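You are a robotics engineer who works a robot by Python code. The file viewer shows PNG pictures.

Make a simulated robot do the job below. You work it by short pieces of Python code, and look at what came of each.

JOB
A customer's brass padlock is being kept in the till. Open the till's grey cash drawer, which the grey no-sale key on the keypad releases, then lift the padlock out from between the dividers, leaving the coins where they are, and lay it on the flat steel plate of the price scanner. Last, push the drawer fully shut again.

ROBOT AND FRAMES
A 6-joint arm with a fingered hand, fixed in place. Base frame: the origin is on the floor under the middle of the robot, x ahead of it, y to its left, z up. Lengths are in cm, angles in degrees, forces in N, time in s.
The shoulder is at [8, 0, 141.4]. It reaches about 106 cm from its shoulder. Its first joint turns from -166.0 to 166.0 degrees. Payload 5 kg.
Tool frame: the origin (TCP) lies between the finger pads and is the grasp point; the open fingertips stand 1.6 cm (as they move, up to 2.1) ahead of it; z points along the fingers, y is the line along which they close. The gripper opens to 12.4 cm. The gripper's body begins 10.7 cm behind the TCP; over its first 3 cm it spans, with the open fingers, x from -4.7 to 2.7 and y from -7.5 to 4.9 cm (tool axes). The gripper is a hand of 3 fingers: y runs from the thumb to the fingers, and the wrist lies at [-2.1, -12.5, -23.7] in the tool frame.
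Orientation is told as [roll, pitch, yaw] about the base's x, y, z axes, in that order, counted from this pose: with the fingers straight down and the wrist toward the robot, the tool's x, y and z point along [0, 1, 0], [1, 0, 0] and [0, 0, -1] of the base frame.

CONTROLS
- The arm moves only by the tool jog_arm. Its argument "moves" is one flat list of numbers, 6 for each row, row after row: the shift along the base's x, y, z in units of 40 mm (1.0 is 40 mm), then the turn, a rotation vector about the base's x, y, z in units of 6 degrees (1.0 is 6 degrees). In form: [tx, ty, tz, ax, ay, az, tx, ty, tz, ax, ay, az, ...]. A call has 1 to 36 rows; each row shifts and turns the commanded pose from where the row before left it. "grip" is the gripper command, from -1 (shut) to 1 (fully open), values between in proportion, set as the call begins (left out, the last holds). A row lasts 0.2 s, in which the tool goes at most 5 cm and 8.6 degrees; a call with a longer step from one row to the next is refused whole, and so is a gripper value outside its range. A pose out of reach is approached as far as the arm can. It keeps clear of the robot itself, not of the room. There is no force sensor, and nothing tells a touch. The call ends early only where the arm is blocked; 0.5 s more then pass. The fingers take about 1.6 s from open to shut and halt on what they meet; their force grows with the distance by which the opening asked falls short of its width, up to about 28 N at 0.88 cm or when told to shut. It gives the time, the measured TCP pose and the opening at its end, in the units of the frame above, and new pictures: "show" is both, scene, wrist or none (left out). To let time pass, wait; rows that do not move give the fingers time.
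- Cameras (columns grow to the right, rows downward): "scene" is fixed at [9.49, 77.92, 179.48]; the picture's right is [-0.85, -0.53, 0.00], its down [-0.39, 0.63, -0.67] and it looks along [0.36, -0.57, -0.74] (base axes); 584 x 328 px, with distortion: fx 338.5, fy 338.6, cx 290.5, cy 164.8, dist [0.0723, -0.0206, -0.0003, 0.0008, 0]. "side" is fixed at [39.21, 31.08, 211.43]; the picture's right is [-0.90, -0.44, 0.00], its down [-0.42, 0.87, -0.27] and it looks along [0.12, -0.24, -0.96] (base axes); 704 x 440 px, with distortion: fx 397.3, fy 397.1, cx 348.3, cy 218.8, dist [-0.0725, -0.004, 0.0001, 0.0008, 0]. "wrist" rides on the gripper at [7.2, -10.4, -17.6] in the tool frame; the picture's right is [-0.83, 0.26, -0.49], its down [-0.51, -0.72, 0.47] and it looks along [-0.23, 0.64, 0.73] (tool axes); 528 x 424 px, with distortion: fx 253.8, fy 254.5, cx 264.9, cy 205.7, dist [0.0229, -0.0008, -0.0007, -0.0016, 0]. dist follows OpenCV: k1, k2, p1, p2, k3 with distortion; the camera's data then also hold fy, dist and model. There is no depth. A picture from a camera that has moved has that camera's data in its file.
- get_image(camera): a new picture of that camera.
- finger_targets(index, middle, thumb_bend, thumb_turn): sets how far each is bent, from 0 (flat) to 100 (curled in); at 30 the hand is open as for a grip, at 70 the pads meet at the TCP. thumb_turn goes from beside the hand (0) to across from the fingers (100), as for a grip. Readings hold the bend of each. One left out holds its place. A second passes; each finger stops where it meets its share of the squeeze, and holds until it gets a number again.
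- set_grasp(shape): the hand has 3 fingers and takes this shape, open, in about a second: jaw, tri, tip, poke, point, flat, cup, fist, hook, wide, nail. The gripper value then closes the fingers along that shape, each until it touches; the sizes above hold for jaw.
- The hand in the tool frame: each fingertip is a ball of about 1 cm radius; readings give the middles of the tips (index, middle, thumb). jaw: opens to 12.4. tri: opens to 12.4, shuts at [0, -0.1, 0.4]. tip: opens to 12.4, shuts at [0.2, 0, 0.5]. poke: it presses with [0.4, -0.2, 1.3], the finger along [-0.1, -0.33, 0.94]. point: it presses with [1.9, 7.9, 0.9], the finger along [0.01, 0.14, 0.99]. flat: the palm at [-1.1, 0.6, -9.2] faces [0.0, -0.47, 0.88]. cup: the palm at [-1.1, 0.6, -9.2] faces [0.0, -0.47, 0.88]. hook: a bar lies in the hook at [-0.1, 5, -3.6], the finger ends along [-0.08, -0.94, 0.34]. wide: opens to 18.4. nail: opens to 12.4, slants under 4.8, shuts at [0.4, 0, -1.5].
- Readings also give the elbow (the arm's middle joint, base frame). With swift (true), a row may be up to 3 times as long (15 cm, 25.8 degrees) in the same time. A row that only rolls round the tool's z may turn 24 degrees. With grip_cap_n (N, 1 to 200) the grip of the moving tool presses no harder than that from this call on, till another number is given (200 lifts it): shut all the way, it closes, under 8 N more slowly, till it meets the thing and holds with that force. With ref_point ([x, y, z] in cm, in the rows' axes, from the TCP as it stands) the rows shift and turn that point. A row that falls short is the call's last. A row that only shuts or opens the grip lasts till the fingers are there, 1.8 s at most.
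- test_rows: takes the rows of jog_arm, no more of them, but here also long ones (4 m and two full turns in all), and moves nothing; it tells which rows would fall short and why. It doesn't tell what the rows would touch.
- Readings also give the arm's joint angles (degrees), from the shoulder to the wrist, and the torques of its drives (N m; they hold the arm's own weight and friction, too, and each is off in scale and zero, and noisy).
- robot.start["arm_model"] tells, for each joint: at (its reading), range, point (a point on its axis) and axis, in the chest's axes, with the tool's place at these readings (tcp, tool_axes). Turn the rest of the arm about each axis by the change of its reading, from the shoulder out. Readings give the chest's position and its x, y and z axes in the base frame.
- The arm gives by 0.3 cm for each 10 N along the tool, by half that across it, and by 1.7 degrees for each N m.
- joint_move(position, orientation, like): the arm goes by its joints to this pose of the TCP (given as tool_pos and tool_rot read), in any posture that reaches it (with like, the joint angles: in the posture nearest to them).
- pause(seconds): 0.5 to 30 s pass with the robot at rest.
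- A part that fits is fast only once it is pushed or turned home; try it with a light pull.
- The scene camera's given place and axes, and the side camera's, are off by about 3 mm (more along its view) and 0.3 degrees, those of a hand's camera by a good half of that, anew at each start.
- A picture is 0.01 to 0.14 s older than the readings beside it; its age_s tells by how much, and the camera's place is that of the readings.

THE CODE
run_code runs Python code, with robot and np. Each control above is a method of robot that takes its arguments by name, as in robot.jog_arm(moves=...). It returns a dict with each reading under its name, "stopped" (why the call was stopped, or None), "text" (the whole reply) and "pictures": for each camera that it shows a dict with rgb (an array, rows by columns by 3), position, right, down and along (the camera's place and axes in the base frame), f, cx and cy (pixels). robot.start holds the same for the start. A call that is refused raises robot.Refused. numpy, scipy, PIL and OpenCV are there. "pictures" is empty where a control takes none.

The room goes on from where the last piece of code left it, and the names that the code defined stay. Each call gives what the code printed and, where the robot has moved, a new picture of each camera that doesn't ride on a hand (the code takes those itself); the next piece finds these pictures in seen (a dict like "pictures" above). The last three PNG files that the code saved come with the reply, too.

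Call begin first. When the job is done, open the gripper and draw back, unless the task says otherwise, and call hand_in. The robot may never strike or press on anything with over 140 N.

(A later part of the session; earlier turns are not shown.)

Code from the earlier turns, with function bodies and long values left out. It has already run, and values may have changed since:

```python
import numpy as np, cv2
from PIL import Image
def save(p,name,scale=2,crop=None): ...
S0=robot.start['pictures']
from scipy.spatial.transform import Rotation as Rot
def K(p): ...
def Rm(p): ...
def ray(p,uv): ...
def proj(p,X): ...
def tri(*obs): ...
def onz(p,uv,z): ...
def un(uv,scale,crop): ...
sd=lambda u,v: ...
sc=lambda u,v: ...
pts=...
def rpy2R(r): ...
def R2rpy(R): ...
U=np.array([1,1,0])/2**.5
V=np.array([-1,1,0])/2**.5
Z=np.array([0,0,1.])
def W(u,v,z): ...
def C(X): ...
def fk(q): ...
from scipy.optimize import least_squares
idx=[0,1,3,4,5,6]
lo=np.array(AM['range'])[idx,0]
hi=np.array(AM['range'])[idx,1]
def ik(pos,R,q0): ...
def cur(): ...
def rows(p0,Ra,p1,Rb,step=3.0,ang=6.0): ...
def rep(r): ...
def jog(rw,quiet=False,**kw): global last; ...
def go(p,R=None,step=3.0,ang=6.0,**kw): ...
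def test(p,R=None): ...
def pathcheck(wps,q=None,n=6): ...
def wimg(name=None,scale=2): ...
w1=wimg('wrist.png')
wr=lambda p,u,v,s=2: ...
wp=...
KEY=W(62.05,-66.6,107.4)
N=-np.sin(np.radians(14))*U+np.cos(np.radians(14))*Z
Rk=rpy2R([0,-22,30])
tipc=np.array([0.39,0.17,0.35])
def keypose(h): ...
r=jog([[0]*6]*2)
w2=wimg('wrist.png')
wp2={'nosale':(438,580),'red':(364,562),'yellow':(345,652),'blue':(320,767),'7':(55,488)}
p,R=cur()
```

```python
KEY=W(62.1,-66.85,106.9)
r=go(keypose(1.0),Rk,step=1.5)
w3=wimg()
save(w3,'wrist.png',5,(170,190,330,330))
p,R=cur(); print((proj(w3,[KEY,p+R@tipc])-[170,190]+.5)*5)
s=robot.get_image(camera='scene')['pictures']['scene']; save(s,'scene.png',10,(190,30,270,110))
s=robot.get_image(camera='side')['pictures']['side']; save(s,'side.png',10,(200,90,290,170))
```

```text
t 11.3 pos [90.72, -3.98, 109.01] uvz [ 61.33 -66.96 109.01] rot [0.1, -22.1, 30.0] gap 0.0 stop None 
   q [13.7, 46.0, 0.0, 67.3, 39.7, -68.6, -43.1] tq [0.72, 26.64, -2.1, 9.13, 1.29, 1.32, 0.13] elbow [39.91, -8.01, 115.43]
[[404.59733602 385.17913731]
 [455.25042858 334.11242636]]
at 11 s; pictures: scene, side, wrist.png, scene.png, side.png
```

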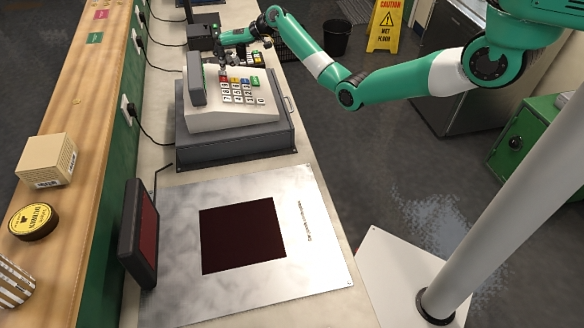

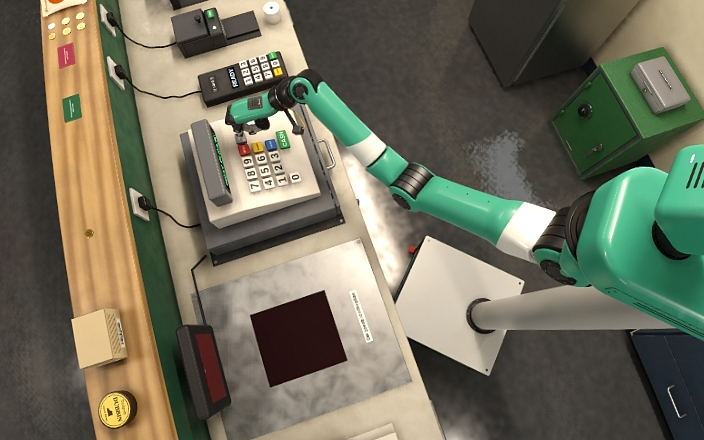

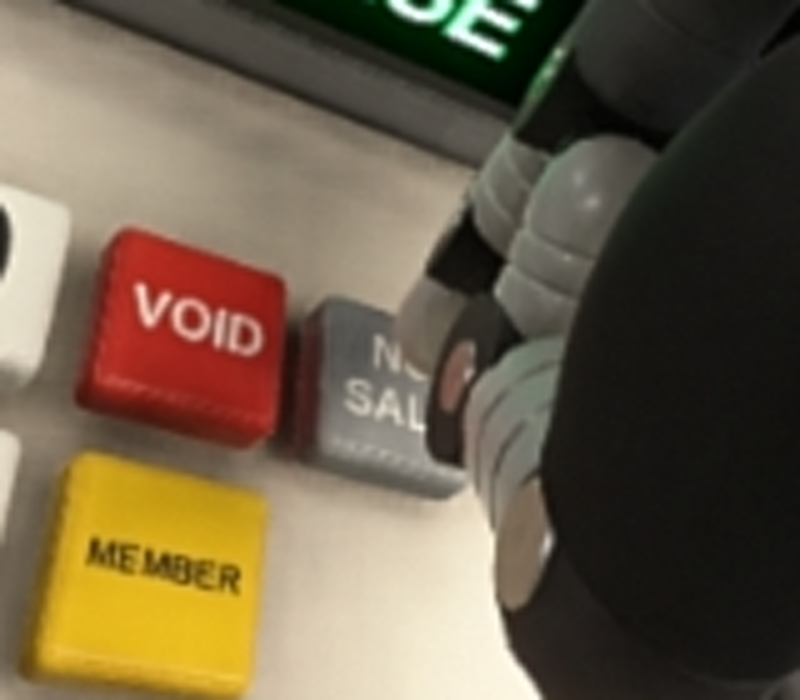

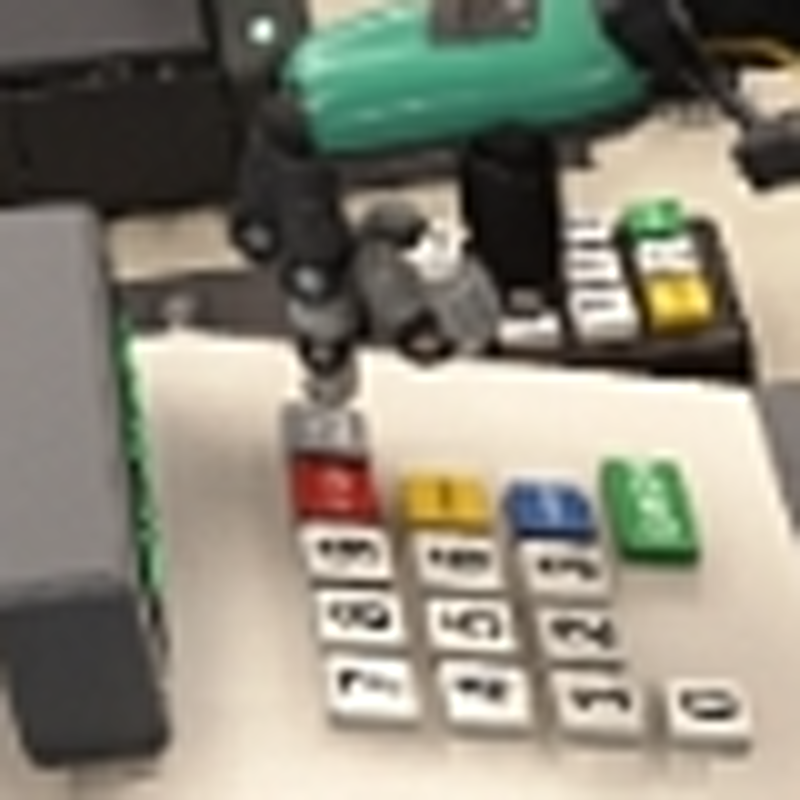

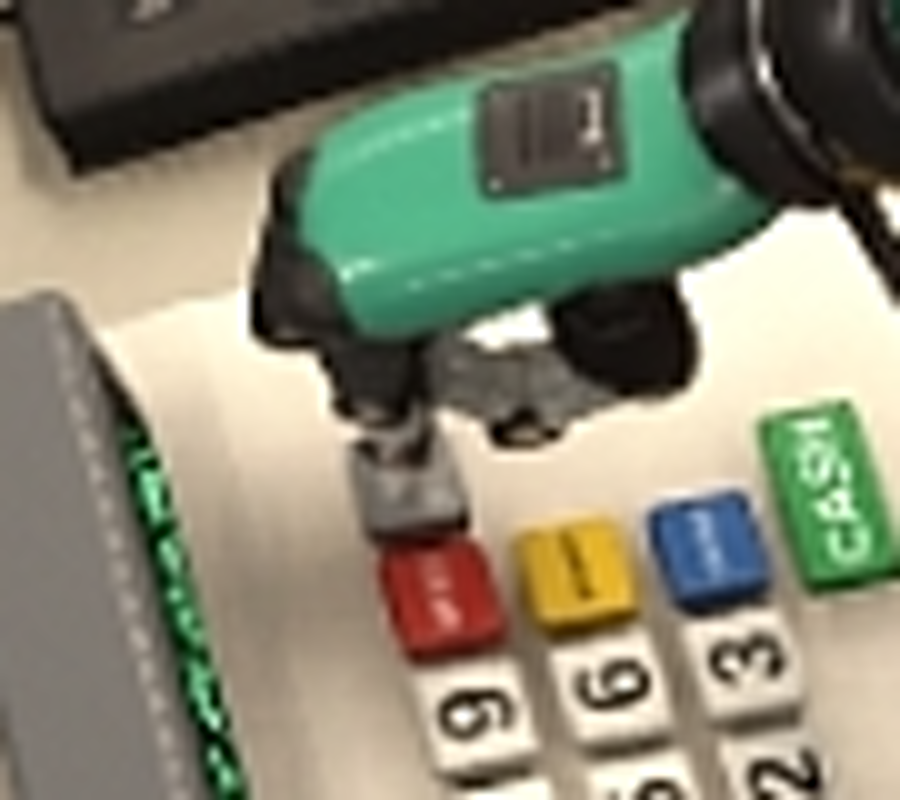

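```python
def side(): return robot.get_image(camera='side')['pictures']['side']
def scene(): return robot.get_image(camera='scene')['pictures']['scene']
ref=scene()['rgb'].astype(float)
for h in [0.2,-0.2,-0.5,-0.8]:
    r=go(keypose(h),Rk,step=0.4)
    s=scene(); d=np.abs(s['rgb'].astype(float)-ref)[120:150,290:320].mean()
    print(h,'diff',d,r['fingertips'][0],r['bend'])
    if d>6: break
w4=wimg(); save(w4,'wrist.png',2)
```

```text
t 12.1 pos [90.96, -4.07, 108.25] uvz [ 61.44 -67.2  108.25] rot [0.1, -22.2, 30.0] gap 0.0 stop None 
   q [13.8, 46.1, 0.0, 65.9, 40.1, -67.6, -44.0] tq [0.55, 27.24, -2.16, 9.04, 1.32, 1.18, 0.11] elbow [39.63, -7.78, 115.31]
0.2 diff 1.13 [0.39, 0.17, 0.35] [70.0, 93.0, 100.0, 100.0]
t 12.6 pos [91.06, -4.23, 107.98] uvz [ 61.4  -67.38 107.98] rot [-0.5, -21.7, 30.3] gap 0.0 stop None 
   q [13.6, 46.0, 0.0, 65.9, 39.4, -67.6, -44.2] tq [0.57, 26.94, -2.14, 9.08, 1.29, 1.31, 0.06] elbow [39.53, -7.69, 115.55]
-0.2 diff 0.9548148148148148 [0.39, 0.17, 0.35] [70.0, 93.0, 100.0, 100.0]
t 13.3 pos [90.91, -3.78, 107.58] uvz [ 61.61 -66.96 107.58] rot [0.4, -22.2, 29.9] gap 0.0 stop None 
   q [13.6, 45.7, 0.0, 65.6, 40.3, -67.1, -44.1] tq [0.52, 26.22, -2.21, 8.37, 1.24, 1.07, 0.0] elbow [39.48, -7.48, 115.25]
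-0.5 diff 48.05111111111111 [0.39, 0.17, 0.35] [70.0, 93.0, 100.0, 100.0]
at 14 s; pictures: scene, side, wrist.png
```

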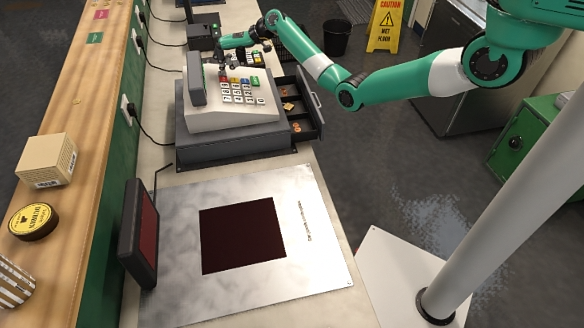

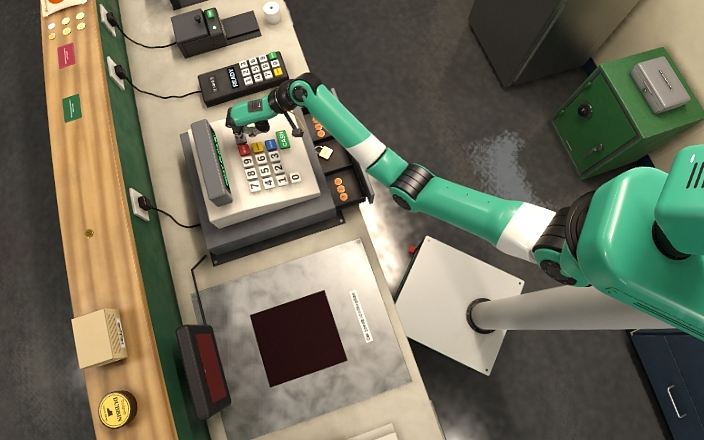

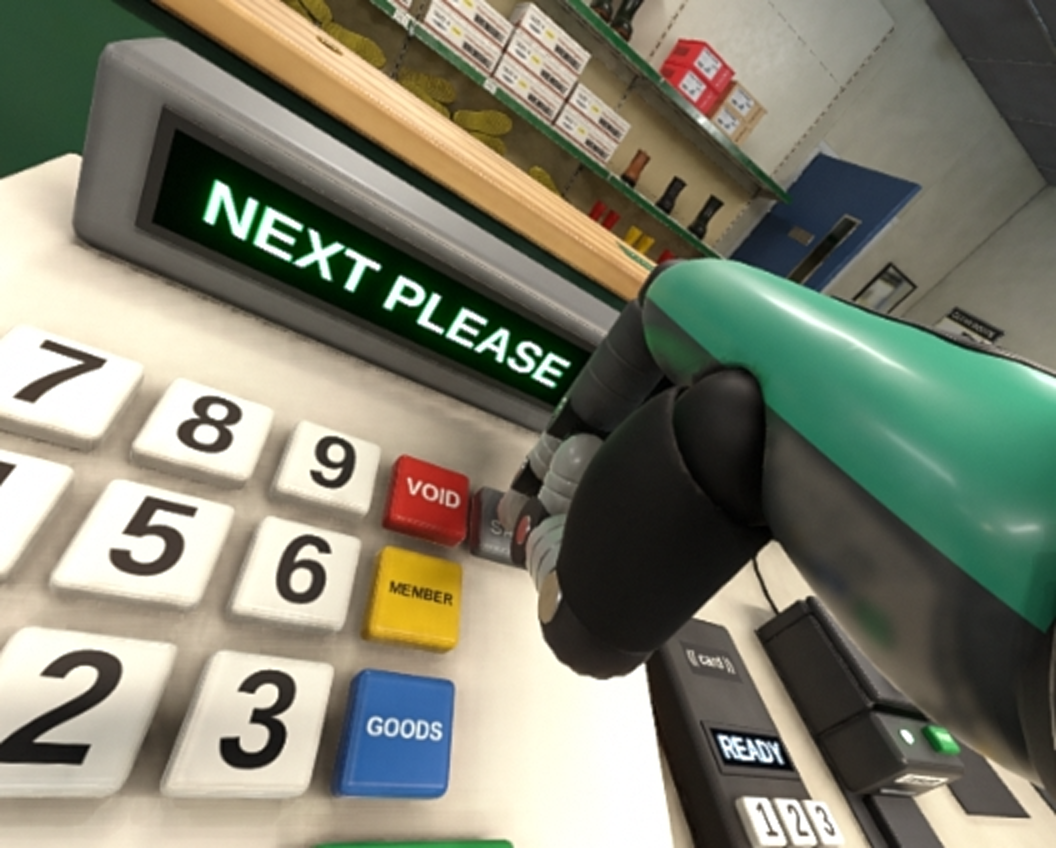

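```python
r=go(keypose(8),Rk,step=2)
pathcheck([(W(42,-70,122),rpy2R([0,-10,20])),(W(26,-72,114),rpy2R([0,0,20]))],n=3)
r=go(W(42,-70,122),rpy2R([0,-10,20]))
r=go(W(26,-72,114),rpy2R([0,0,20]))
r=jog([[0]*6]*2)
w5=wimg('wrist.png')
s5=side();c5=scene()
save(s5,'side.png',7,(280,80,400,220)); save(c5,'scene.png',9,(250,55,350,160))
```

```text
t 15.5 pos [89.45, -5.33, 115.82] uvz [ 59.48 -67.02 115.82] rot [-0.3, -21.7, 30.1] gap 0.0 stop None 
   q [14.9, 49.0, 0.0, 73.2, 38.3, -76.3, -38.2] tq [0.73, 27.87, -2.13, 8.09, 1.39, 1.52, -0.01] elbow [40.7, -8.73, 117.11]
 q [ 18.  49.   0.  79.  36. -84. -34.] err 0.0 elbow [ 21. -36. 117.] wrist [ 35. -64. 137.]
 q [ 22.  50.   0.  83.  34. -92. -31.] err 0.0 elbow [ 19. -37. 118.] wrist [ 30. -64. 140.]
 q [ 26.  52.   0.  86.  32. -99. -29.] err 0.0 elbow [ 17. -39. 119.] wrist [ 26. -65. 143.]
--
 q [  30.   50.    0.   86.   33. -102.  -33.] err 0.0 elbow [ 15. -39. 118.] wrist [ 22. -66. 141.]
 q [  34.   49.    0.   85.   33. -105.  -37.] err 0.0 elbow [ 12. -39. 117.] wrist [ 18. -67. 140.]
 q [  38.   48.    0.   84.   32. -107.  -41.] err 0.0 elbow [ 10. -39. 116.] wrist [ 14. -69. 138.]
--
t 17.4 pos [79.31, -20.09, 122.03] uvz [ 41.87 -70.29 122.03] rot [0.1, -10.3, 20.1] gap 0.0 stop None 
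   q [26.1, 52.0, 0.0, 85.1, 32.6, -98.7, -29.7] tq [0.76, 27.3, -2.1, 6.83, 0.89, 1.3, -0.03] elbow [39.73, -15.34, 118.95]
t 19.1 pos [69.38, -32.2, 113.88] uvz [ 26.29 -71.83 113.88] rot [0.3, 0.1, 19.8] gap 0.0 stop None 
   q [37.4, 47.6, 0.0, 83.9, 32.0, -106.7, -40.9] tq [0.35, 25.69, -2.17, 6.85, 0.93, 0.85, -0.03] elbow [34.31, -20.24, 116.42]
t 19.5 pos [69.4, -32.19, 113.87] uvz [ 26.31 -71.83 113.87] rot [0.2, 0.2, 19.8] gap 0.0 stop None 
   q [37.4, 47.6, 0.0, 83.9, 31.8, -106.7, -41.0] tq [0.8, 25.39, -2.29, 7.2, 0.93, 0.99, -0.02] elbow [34.59, -20.34, 116.5]
at 20 s; pictures: scene, side, wrist.png, side.png, scene.png
```

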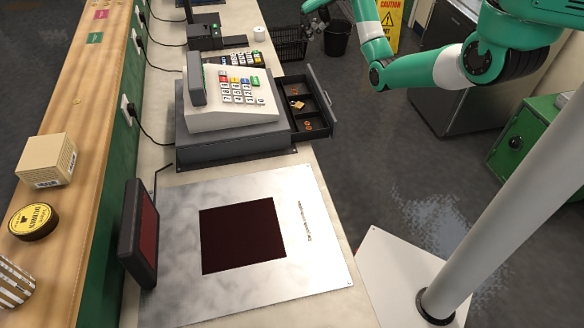

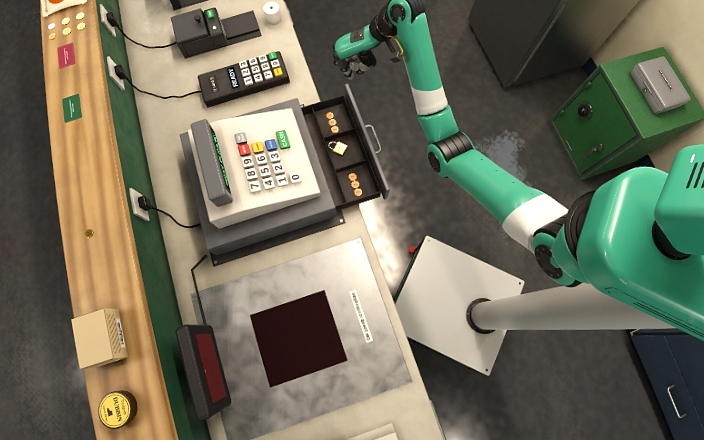

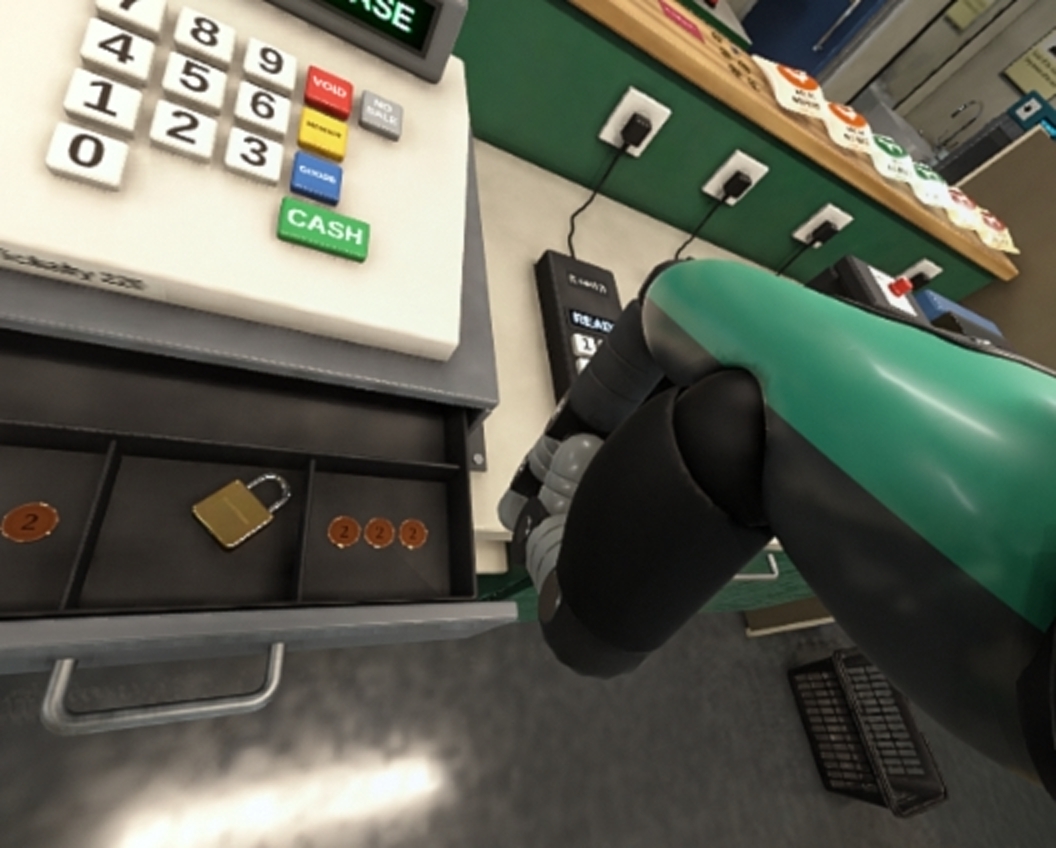

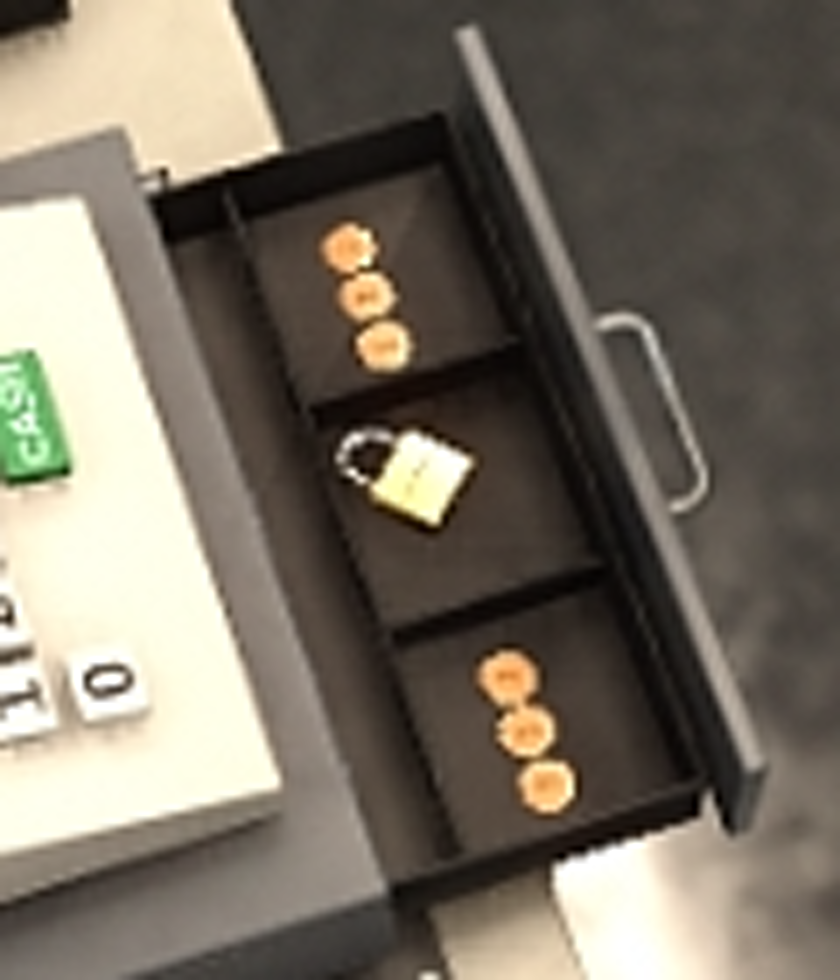

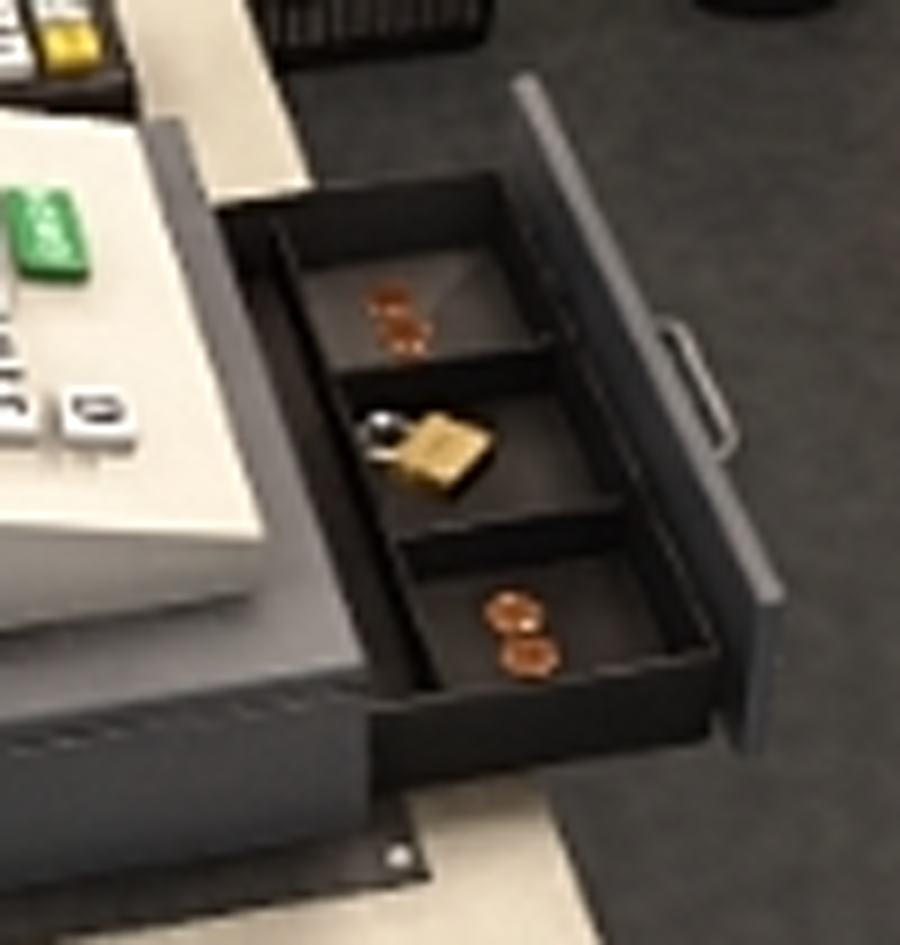

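```python
s5f=lambda u,v:(s5,un((u,v),7,(280,80)))
c5f=lambda u,v:(c5,un((u,v),9,(250,55)))
P={'padA(top,right)':(s5f(412,430),wr(w5,238,480)) ,}
for k,o in {'c1':(s5f(349,246),wr(w5,413,533)),'c2':(s5f(367,296),wr(w5,379,532)),'c3':(s5f(384,346),wr(w5,344,531)),'c4':(s5f(508,677),wr(w5,30,521)),
 'pad1':(s5f(413,430),wr(w5,272,516)),'pad2':(s5f(476,460),wr(w5,228,546)),'pad3':(s5f(436,527),wr(w5,193,508)),'pad4':(s5f(371,492),wr(w5,238,480)),
 'divR back':(s5f(308,410),wr(w5,313,459)),'divR front':(s5f(520,340),wr(w5,300,601)),'divL back':(s5f(388,635),wr(w5,114,441)),'divL front':(s5f(605,568),wr(w5,63,609)),
 'front top R':(s5f(476,28),wr(w5,517,617)),'box top R':(s5f(122,128),wr(w5,497,403))}.items():
    X,e=tri(*o); print(k,C(X),e)
pathcheck([(W(30,-62,108),rpy2R([0,5,20])),(W(30,-54,108),rpy2R([0,0,45]))],n=2)
r=go(W(30,-64,108),rpy2R([0,3,20])); r=jog([[0]*6]*2,quiet=True)
w6=wimg('w6.png')
r=go(W(24,-58,110),rpy2R([0,0,50])); r=jog([[0]*6]*2,quiet=True)
w7=wimg('w7.png')
```

```text
c1 [ 32.85 -74.84  90.35] [0.05, 0.05]
c2 [ 32.87 -72.01  90.24] [0.03, 0.03]
c3 [ 32.91 -69.3   90.  ] [0.01, 0.01]
c4 [ 32.87 -51.    90.11] [0.0, 0.0]
pad1 [ 33.28 -63.88  91.57] [0.08, 0.08]
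pad2 [ 31.   -61.45  91.6 ] [0.13, 0.13]
pad3 [ 33.79 -59.02  90.99] [0.09, 0.09]
pad4 [ 36.06 -61.48  91.29] [0.06, 0.06]
divR back [ 37.73 -66.13  92.32] [0.07, 0.07]
divR front [ 27.12 -66.19  92.66] [0.09, 0.09]
divL back [ 37.75 -54.04  92.14] [0.04, 0.04]
divL front [ 27.2  -54.08  91.97] [0.15, 0.15]
front top R [ 24.67 -79.67  98.11] [0.05, 0.05]
box top R [ 42.04 -79.71  98.28] [0.05, 0.05]
 q [  34.   41.    0.   93.   29. -109.  -38.] err 0.0 elbow [ 11. -35. 113.] wrist [ 17. -64. 135.]
 q [  30.   35.    0.  100.   26. -111.  -36.] err 0.0 elbow [ 12. -32. 110.] wrist [ 20. -60. 133.]
--
 q [  31.   32.    0.  104.   34. -115.  -43.] err 0.15 elbow [ 12. -30. 108.] wrist [ 18. -58. 132.]
 q [  32.   28.    0.  108.   42. -115.  -50.] err 2.39 elbow [ 11. -28. 106.] wrist [ 17. -56. 130.]
--
t 20.8 pos [66.29, -24.09, 108.15] uvz [ 29.84 -63.91 108.15] rot [-0.2, 3.0, 19.9] gap 0.0 stop None 
   q [31.7, 35.9, 0.0, 97.7, 27.4, -108.6, -37.1] tq [0.73, 22.34, -2.12, 6.61, 0.96, 0.87, 0.08] elbow [31.65, -14.47, 110.06]
t 22.3 pos [62.69, -24.04, 109.01] uvz [ 27.33 -61.33 109.01] rot [-0.3, 1.1, 34.3] gap 0.0 stop None 
   q [35.4, 35.4, 0.0, 99.4, 37.2, -115.1, -47.6] tq [0.58, 22.21, -2.07, 6.37, 0.91, 0.71, 0.06] elbow [30.05, -15.52, 109.72]
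at 23 s; pictures: scene, side, w6.png, w7.png
```

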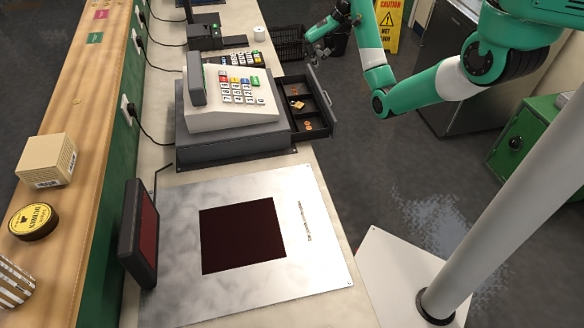

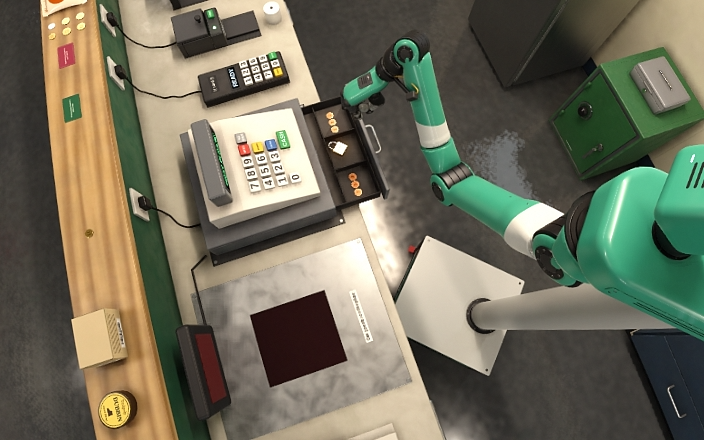

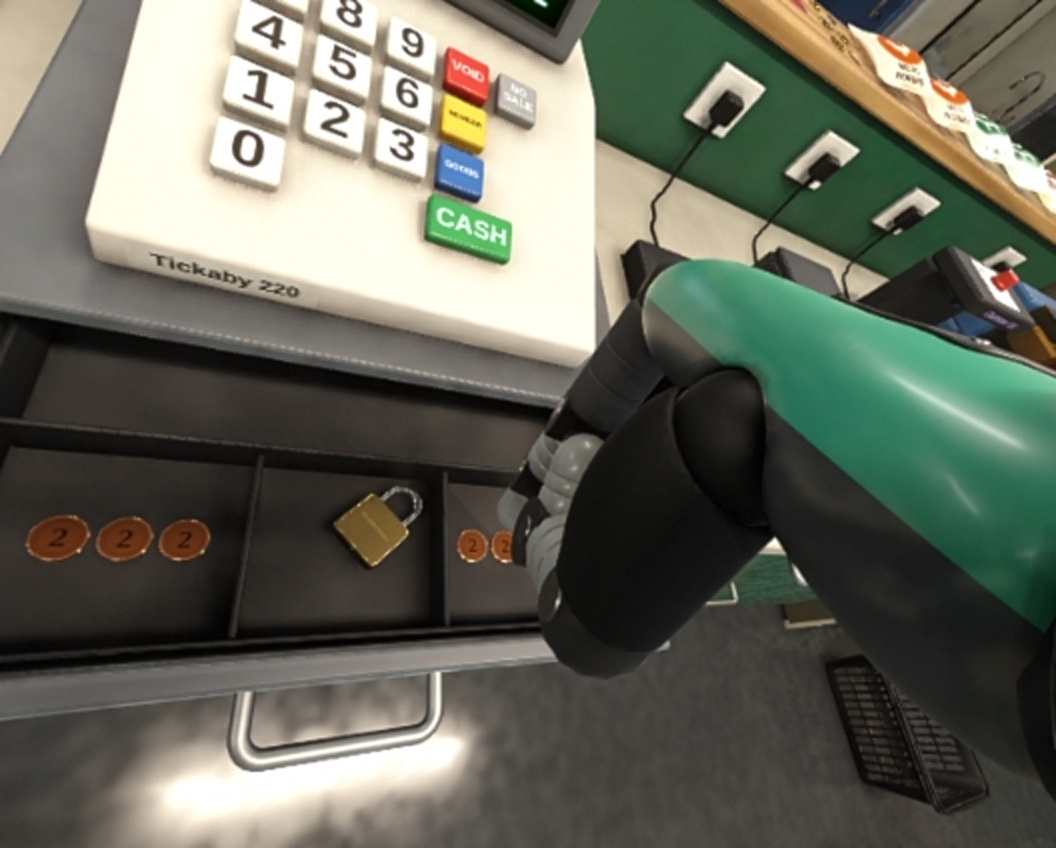

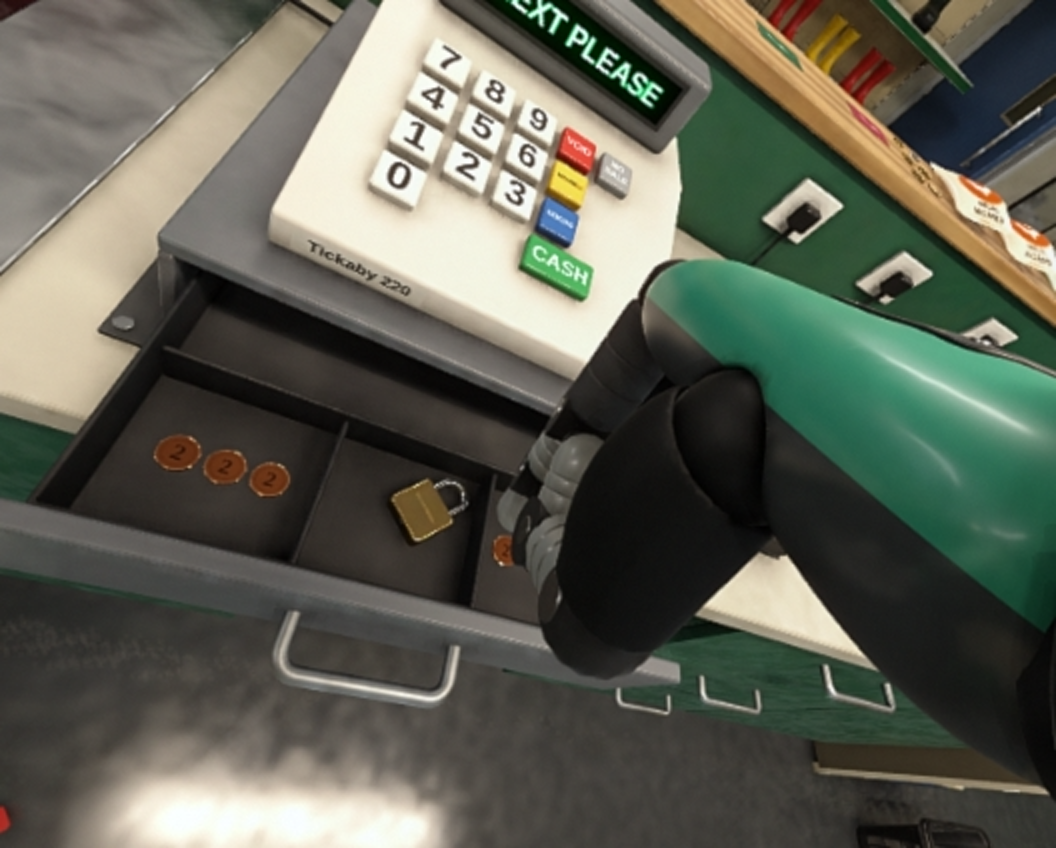

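```python
save(w5,'a.png',8,(40,205,165,320)); save(w6,'b.png',8,(110,215,235,330)); save(w7,'c.png',8,(135,200,260,315))
```

```text
at 23 s; pictures: a.png, b.png, c.png
```

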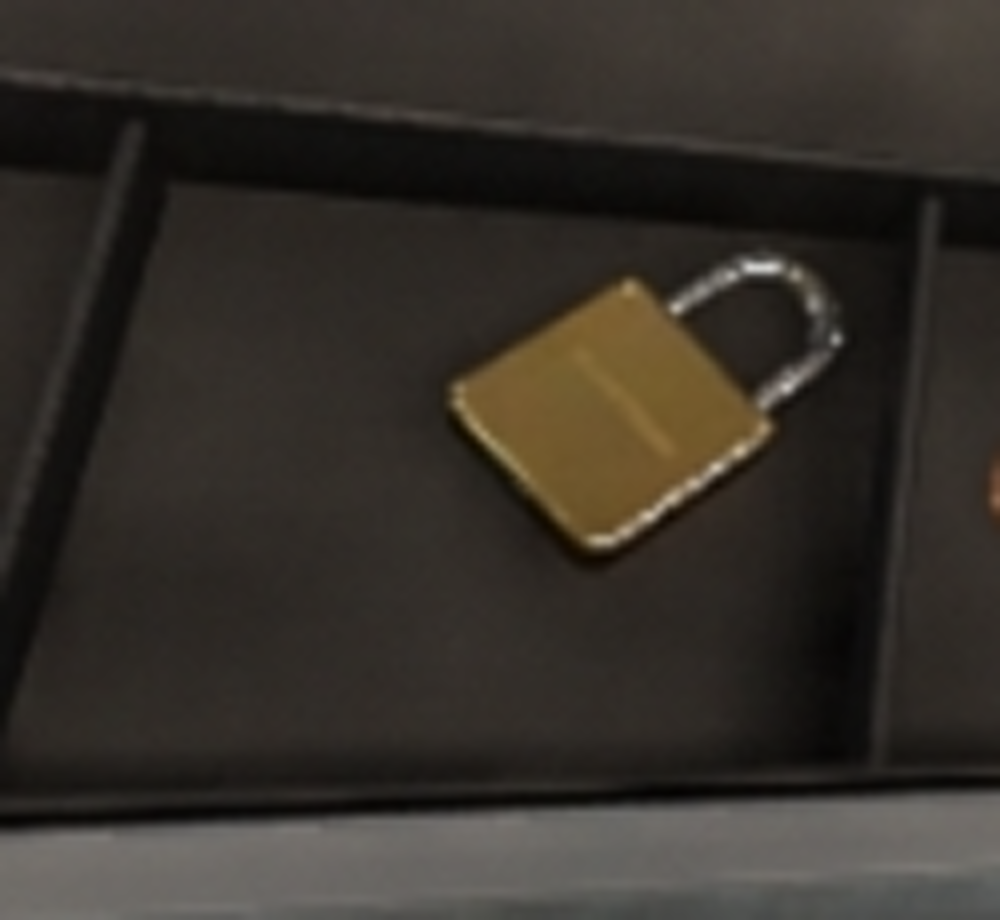

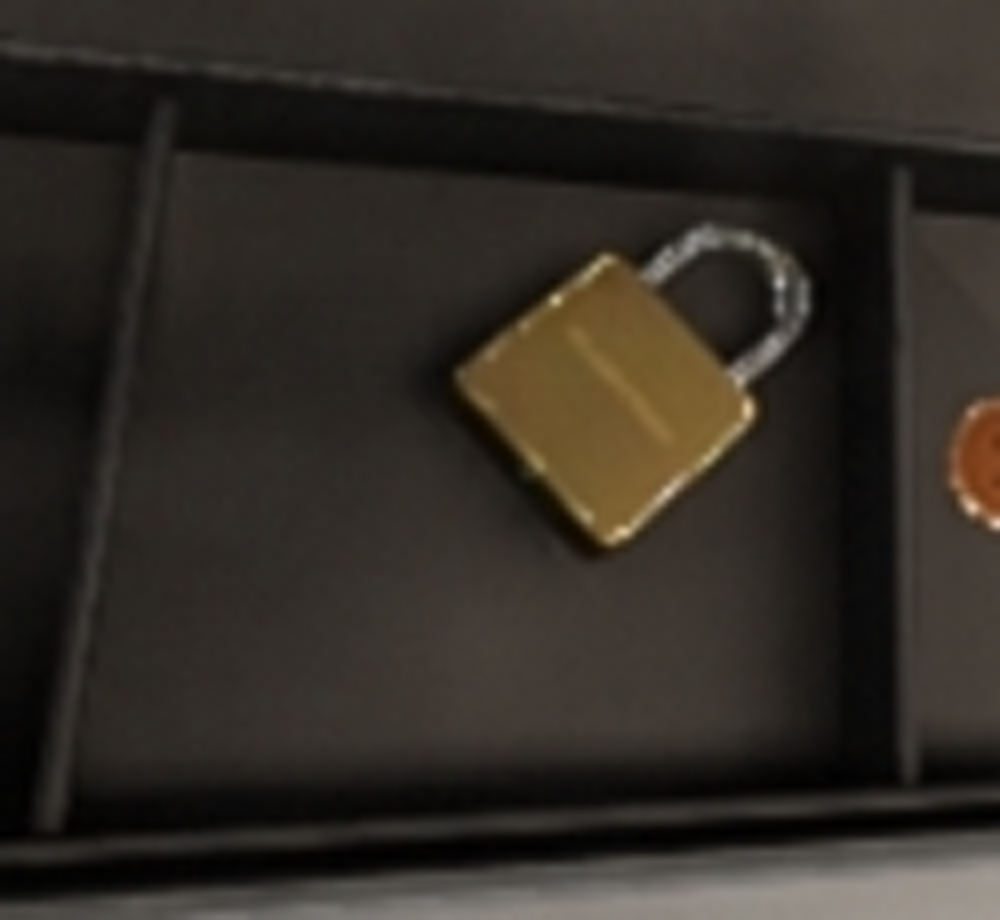

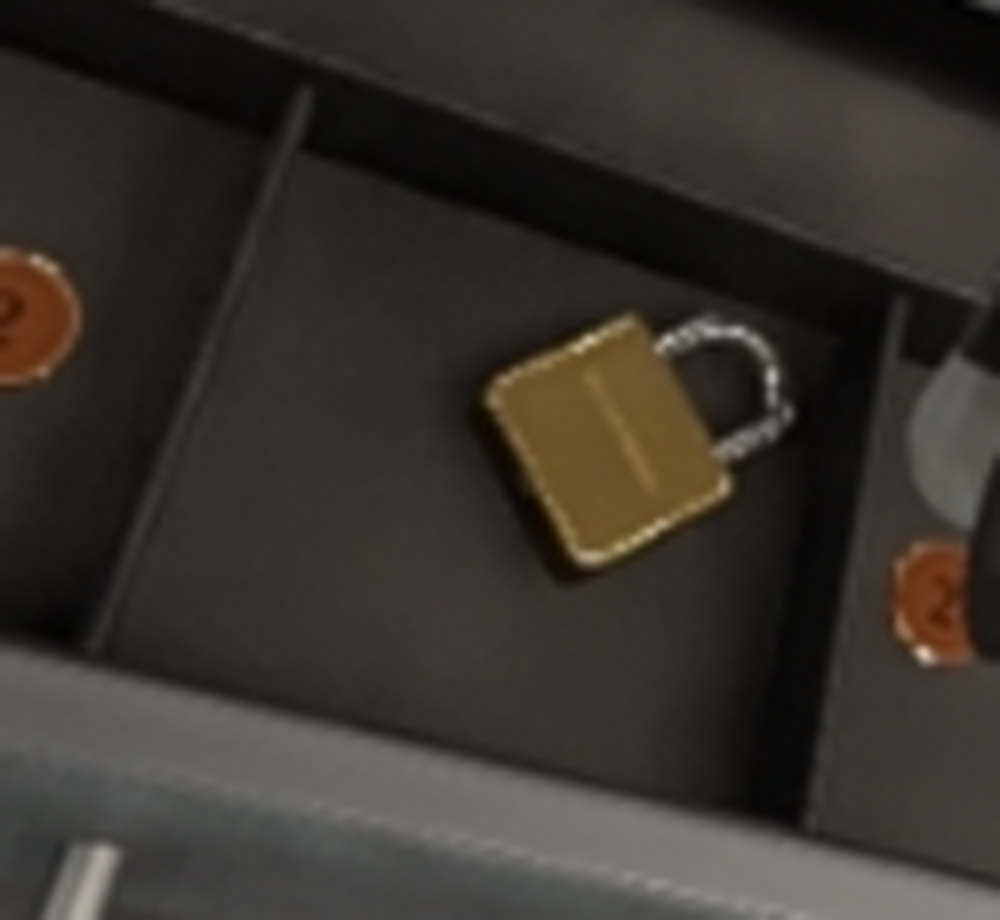

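```python
cams={'side':S0['side'],'scene':S0['scene'],'w1':w1,'w2':w2,'w5':w5,'w6':w6,'w7':w7}
OBS=[]
def ob(pt,cam,uv): OBS.append((pt,cam,np.array(uv,float)))
for k in ['nosale','red','yellow','blue','cash','7','0','screw FL','screw BL','plate screw']:
    ob(k,'side',pts[k][0][1]); ob(k,'scene',pts[k][1][1])
h=lambda u,v:un((u,v),2,(0,0))
for k in ['nosale','red','yellow','blue','cash','7','0']: ob(k,'w1',h(*wp[k]))
for k in wp2: ob(k,'w2',h(*wp2[k]))
for k,uv in {'nosale':(382,113),'red':(329,89),'yellow':(324,133),'blue':(317,175),'cash':(324,228),'0':(87,151),'c1':(413,533),'c2':(379,532),'c3':(344,531),'c4':(30,521)}.items(): ob(k,'w5',h(*uv))
for k,uv in {'nosale':(517,99),'red':(467,73),'yellow':(464,121),'blue':(461,168),'cash':(470,226),'0':(247,149),'c3':(472,545),'c4':(184,539),'c5':(124,538),'c6':(57,537)}.items(): ob(k,'w6',h(*uv))
for k,uv in {'nosale':(616,173),'red':(577,148),'yellow':(569,182),'blue':(559,219),'cash':(558,265),'0':(398,175),'7':(448,61),'c4':(269,479),'c5':(225,466),'c6':(177,452),'screw FL':(123,322)}.items(): ob(k,'w7',h(*uv))
for k,uv in {'c1':(349,246),'c2':(367,296),'c3':(384,346),'c4':(508,677),'c5':(527,731),'c6':(547,785),'p1':(413,428),'p2':(478,460),'p3':(436,528),'p4':(369,492)}.items(): ob(k,'side',s5f(*uv)[1])
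for k,uv in {'c4':(514,611),'c5':(529,655)}.items(): pass
for cam,crop,d in [('w5',(40,205),{'p1':(778,427),'p2':(595,560),'p3':(443,395),'p4':(630,272),'dLb':(135,122),'dRb':(931,198),'dRf':(877,762)}),
                   ('w6',(110,215),{'p1':(763,408),'p2':(612,555),'p3':(450,378),'p4':(610,247),'dLb':(167,101),'dRb':(902,168),'dRf':(910,780),'dLf':(50,830)}),
                   ('w7',(135,200),{'p1':(737,488),'p2':(585,575),'p3':(478,388),'p4':(635,310),'dLb':(307,88),'dRb':(899,300),'dLf':(93,650)})]:
    for k,uv in d.items(): ob(k,cam,un(uv,8,crop))
for k,uv in {'dRb':(308,410),'dRf':(520,340),'dLb':(388,635),'dLf':(605,568)}.items(): ob(k,'side',s5f(*uv)[1])
def adj(p,x):
    q=dict(p); R=Rm(p); 
    u,_,vt=np.linalg.svd(R); R=u@vt
    q['position']=np.array(p['position'])+R.T@x[:3]; R2=Rot.from_rotvec(np.radians(x[3:])).as_matrix()@R
    q['right'],q['down'],q['along']=R2; return q
def BA():
    names=sorted(set(o[0] for o in OBS)); wn=[c for c in cams if c[0]=='w']
    X0=np.array([tri(*[(cams[c],uv) for n,c,uv in OBS if n==k])[0] for k in names])
    def unpack(x):
        cs={'side':adj(cams['side'],x[0:6]),'scene':adj(cams['scene'],x[6:12])}
        for i,c in enumerate(wn): cs[c]=adj(cams[c],x[12:18]+x[18+6*i:24+6*i])
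        return cs,x[18+6*len(wn):].reshape(-1,3)
    sig=np.r_[[.3,.3,.5,.3,.3,.3]*2,[.18]*6,[.07,.07,.07,.12,.12,.12]*len(wn)]
    def f(x):
        cs,X=unpack(x); res=[]
        for c in cs:
            oo=[o for o in OBS if o[1]==c]
            res.append(((proj(cs[c],X[[names.index(o[0]) for o in oo]])-np.array([o[2] for o in oo]))/0.5).ravel())
        return np.r_[np.concatenate(res),x[:len(sig)]/sig]
    s=least_squares(f,np.r_[np.zeros(len(sig)),X0.ravel()],loss='soft_l1')
    cs,X=unpack(s.x); print('rms px',np.sqrt(np.mean(s.fun[:2*len(OBS)]**2))*.5); print(s.x[:18].round(2).reshape(3,6))
    return cs,dict(zip(names,X)),s.x
cs,XP,xb=BA()
for k in XP: print(k,C(XP[k]))
```

```text
rms px 0.25736594013527625
[[-0.01  0.01 -0.14  0.08  0.02  0.12]
 [-0.11  0.05  0.44  0.35  0.08  0.06]
 [ 0.04  0.03  0.09  0.01 -0.03  0.03]]
0 [ 50.68 -51.05 103.67]
7 [ 62.42 -51.07 106.49]
blue [ 54.43 -63.   104.73]
c1 [ 32.97 -74.93  89.91]
c2 [ 32.98 -72.08  89.81]
c3 [ 33.04 -69.35  89.58]
c4 [ 32.98 -50.89  89.71]
c5 [ 32.96 -48.1   89.76]
c6 [ 32.95 -45.27  89.75]
cash [ 50.72 -63.98 103.58]
dLb [ 37.76 -54.07  92.22]
dLf [ 27.23 -54.13  92.76]
dRb [ 37.77 -66.17  92.26]
dRf [ 27.25 -66.18  92.46]
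nosale [ 62.41 -67.11 106.42]
p1 [ 33.49 -64.09  90.98]
p2 [ 31.01 -61.59  91.01]
p3 [ 33.93 -58.89  90.66]
p4 [ 36.32 -61.32  90.93]
plate screw [ 37.98 -30.13  87.91]
red [ 62.37 -63.06 106.46]
screw BL [ 82.87 -38.15  88.64]
screw FL [ 41.1  -38.24  88.9 ]
yellow [ 58.45 -63.09 105.48]
at 23 s; pictures: none, as the robot has not moved
```

```python
PC=np.mean([XP[k] for k in ['p1','p2','p3','p4']],axis=0); print(PC,C(PC))
dw=(XP['p4']-XP['p1']+XP['p3']-XP['p2'])/2; dl=(XP['p1']-XP['p2']+XP['p4']-XP['p3'])/2
print(dw,np.degrees(np.arctan2(dw[1],dw[0])),dl,np.degrees(np.arctan2(dl[1],dl[0])))
rng=np.random.default_rng(0)
def allik(pos,R,n=30):
    sols=[]
    for i in range(n):
        q0=np.zeros(7); q0[idx]=rng.uniform(lo,hi)
        q,e=ik(pos,R,q0)
        if e<0.05 and not any(np.abs(q-s).max()<2 for s in sols): sols.append(q)
    return sols
for yaw in [90,-90]:
  for dz in [0,10]:
    for lean in [0,-10,-20]:
        R=Rot.from_rotvec(V*np.radians(lean)).as_matrix()@rpy2R([0,0,yaw])
        for q in allik(PC+[0,0,dz],R,12):
            Pj=fk(q)[2]; print(yaw,dz,lean,q.round(0),'elbow',C(Pj[3]).round(0),'wrist',C(Pj[5]).round(0))
```

```text
[ 67.286969   -19.64606327  90.89701068] [ 33.69 -61.47  90.9 ]
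[ 0.10074356  3.96318652 -0.20007041] 88.54386409339149 [ 3.46602979 -0.02296779  0.11535712] -0.3796672189663001
90 0 0 [  28.   45.    0.   50.   35. -111. -109.] elbow [ 15. -36. 115.] wrist [ 26. -72. 115.]
90 0 -10 [  31.   43.    0.   52.   43. -110. -113.] elbow [ 13. -36. 114.] wrist [ 22. -72. 113.]
90 0 -20 [  34.   41.    0.   51.   52. -108. -119.] elbow [ 12. -36. 113.] wrist [ 19. -72. 111.]
-90 0 0 [   7.   26.    0.   84.  -38. -102.   72.] elbow [ 19. -23. 106.] wrist [ 41. -51. 115.]
-90 0 -10 [ 11.  23.   0.  90. -29. -99.  74.] elbow [ 17. -22. 105.] wrist [ 37. -51. 116.]
-90 0 -20 [ 14.  20.   0.  95. -19. -96.  75.] elbow [ 15. -21. 104.] wrist [ 32. -51. 116.]
-90 10 0 [   7.   31.    0.   92.  -40. -112.   64.] elbow [ 21. -25. 108.] wrist [ 41. -51. 125.]
-90 10 -10 [  11.   28.    0.   98.  -30. -111.   67.] elbow [ 19. -25. 107.] wrist [ 37. -51. 126.]
-90 10 -20 [  14.   26.    0.  103.  -20. -109.   70.] elbow [ 17. -24. 106.] wrist [ 32. -51. 126.]
at 23 s; pictures: none, as the robot has not moved
```

```python
r=go(W(26,-68,112),rpy2R([0,-8,25]))
for sh in ['tri','nail','tip']:
    last=robot.set_grasp(shape=sh); print(sh,last['finger_gap'],last['bend'],last['fingertips'])
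    for g in [-0.1,-0.4]:
        r=jog([[0]*6]*3,grip=g,quiet=True); r=jog([[0]*6]*2,quiet=True); print('  ',g,r['finger_gap'],r['bend'],r['fingertips'])
        if g==-0.1:
            w=wimg(); s=scene(); sd_=side()
            a=cv2.resize(w['rgb'][110:400,170:460],(580,580),interpolation=cv2.INTER_CUBIC)
            b=cv2.resize(s['rgb'][0:90,280:370],(580,580),interpolation=cv2.INTER_CUBIC)
            c=cv2.resize(sd_['rgb'][10:120,310:420],(580,580),interpolation=cv2.INTER_CUBIC)
            Image.fromarray(np.hstack([a,b,c])).save(sh+'.png')
```

```text
t 23.9 pos [66.4, -29.85, 111.97] uvz [ 25.84 -68.06 111.97] rot [0.5, -7.6, 25.0] gap 0.0 stop None 
   q [40.3, 39.7, 0.0, 92.5, 41.7, -105.4, -43.8] tq [0.4, 23.25, -1.96, 6.93, 1.09, 1.12, -0.01] elbow [30.29, -18.89, 111.99]
tri 11.38 [33.0, 35.0, 33.0, 97.0] [[1.13, 6.39, 0.58], [-1.22, 6.29, 0.5], [0.13, -6.68, 0.36]]
   -0.1 5.57 [52.0, 52.0, 51.0, 100.0] [[1.15, 3.64, 0.5], [-1.17, 3.83, 0.56], [0.05, -3.78, 0.3]]
   -0.4 3.65 [58.0, 58.0, 58.0, 100.0] [[1.13, 2.76, 0.5], [-1.19, 2.88, 0.56], [0.0, -2.91, 0.4]]
nail 11.57 [32.0, 90.0, 23.0, 98.0] [[0.07, 6.67, 0.43], [-1.33, -0.38, -5.24], [-0.03, -7.05, 0.26]]
   -0.1 5.52 [58.0, 93.0, 42.0, 100.0] [[0.21, 3.71, -0.89], [-1.35, -0.45, -5.63], [0.21, -3.92, -1.03]]
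   -0.4 3.73 [70.0, 93.0, 50.0, 100.0] [[0.33, 2.89, -1.5], [-1.34, -0.41, -5.68], [0.29, -3.01, -1.64]]
tip 11.41 [32.0, 93.0, 32.0, 97.0] [[-0.04, 6.91, 0.34], [-1.34, -0.41, -5.68], [0.09, -6.99, 0.3]]
   -0.1 5.46 [51.0, 93.0, 52.0, 100.0] [[-0.05, 3.8, 0.58], [-1.34, -0.41, -5.6], [-0.01, -3.87, 0.4]]
   -0.4 3.41 [57.0, 93.0, 58.0, 100.0] [[0.14, 2.8, 0.58], [-1.29, -0.48, -5.72], [0.06, -3.02, 0.4]]
at 41 s; pictures: scene, side, tri.png, nail.png, tip.png
```

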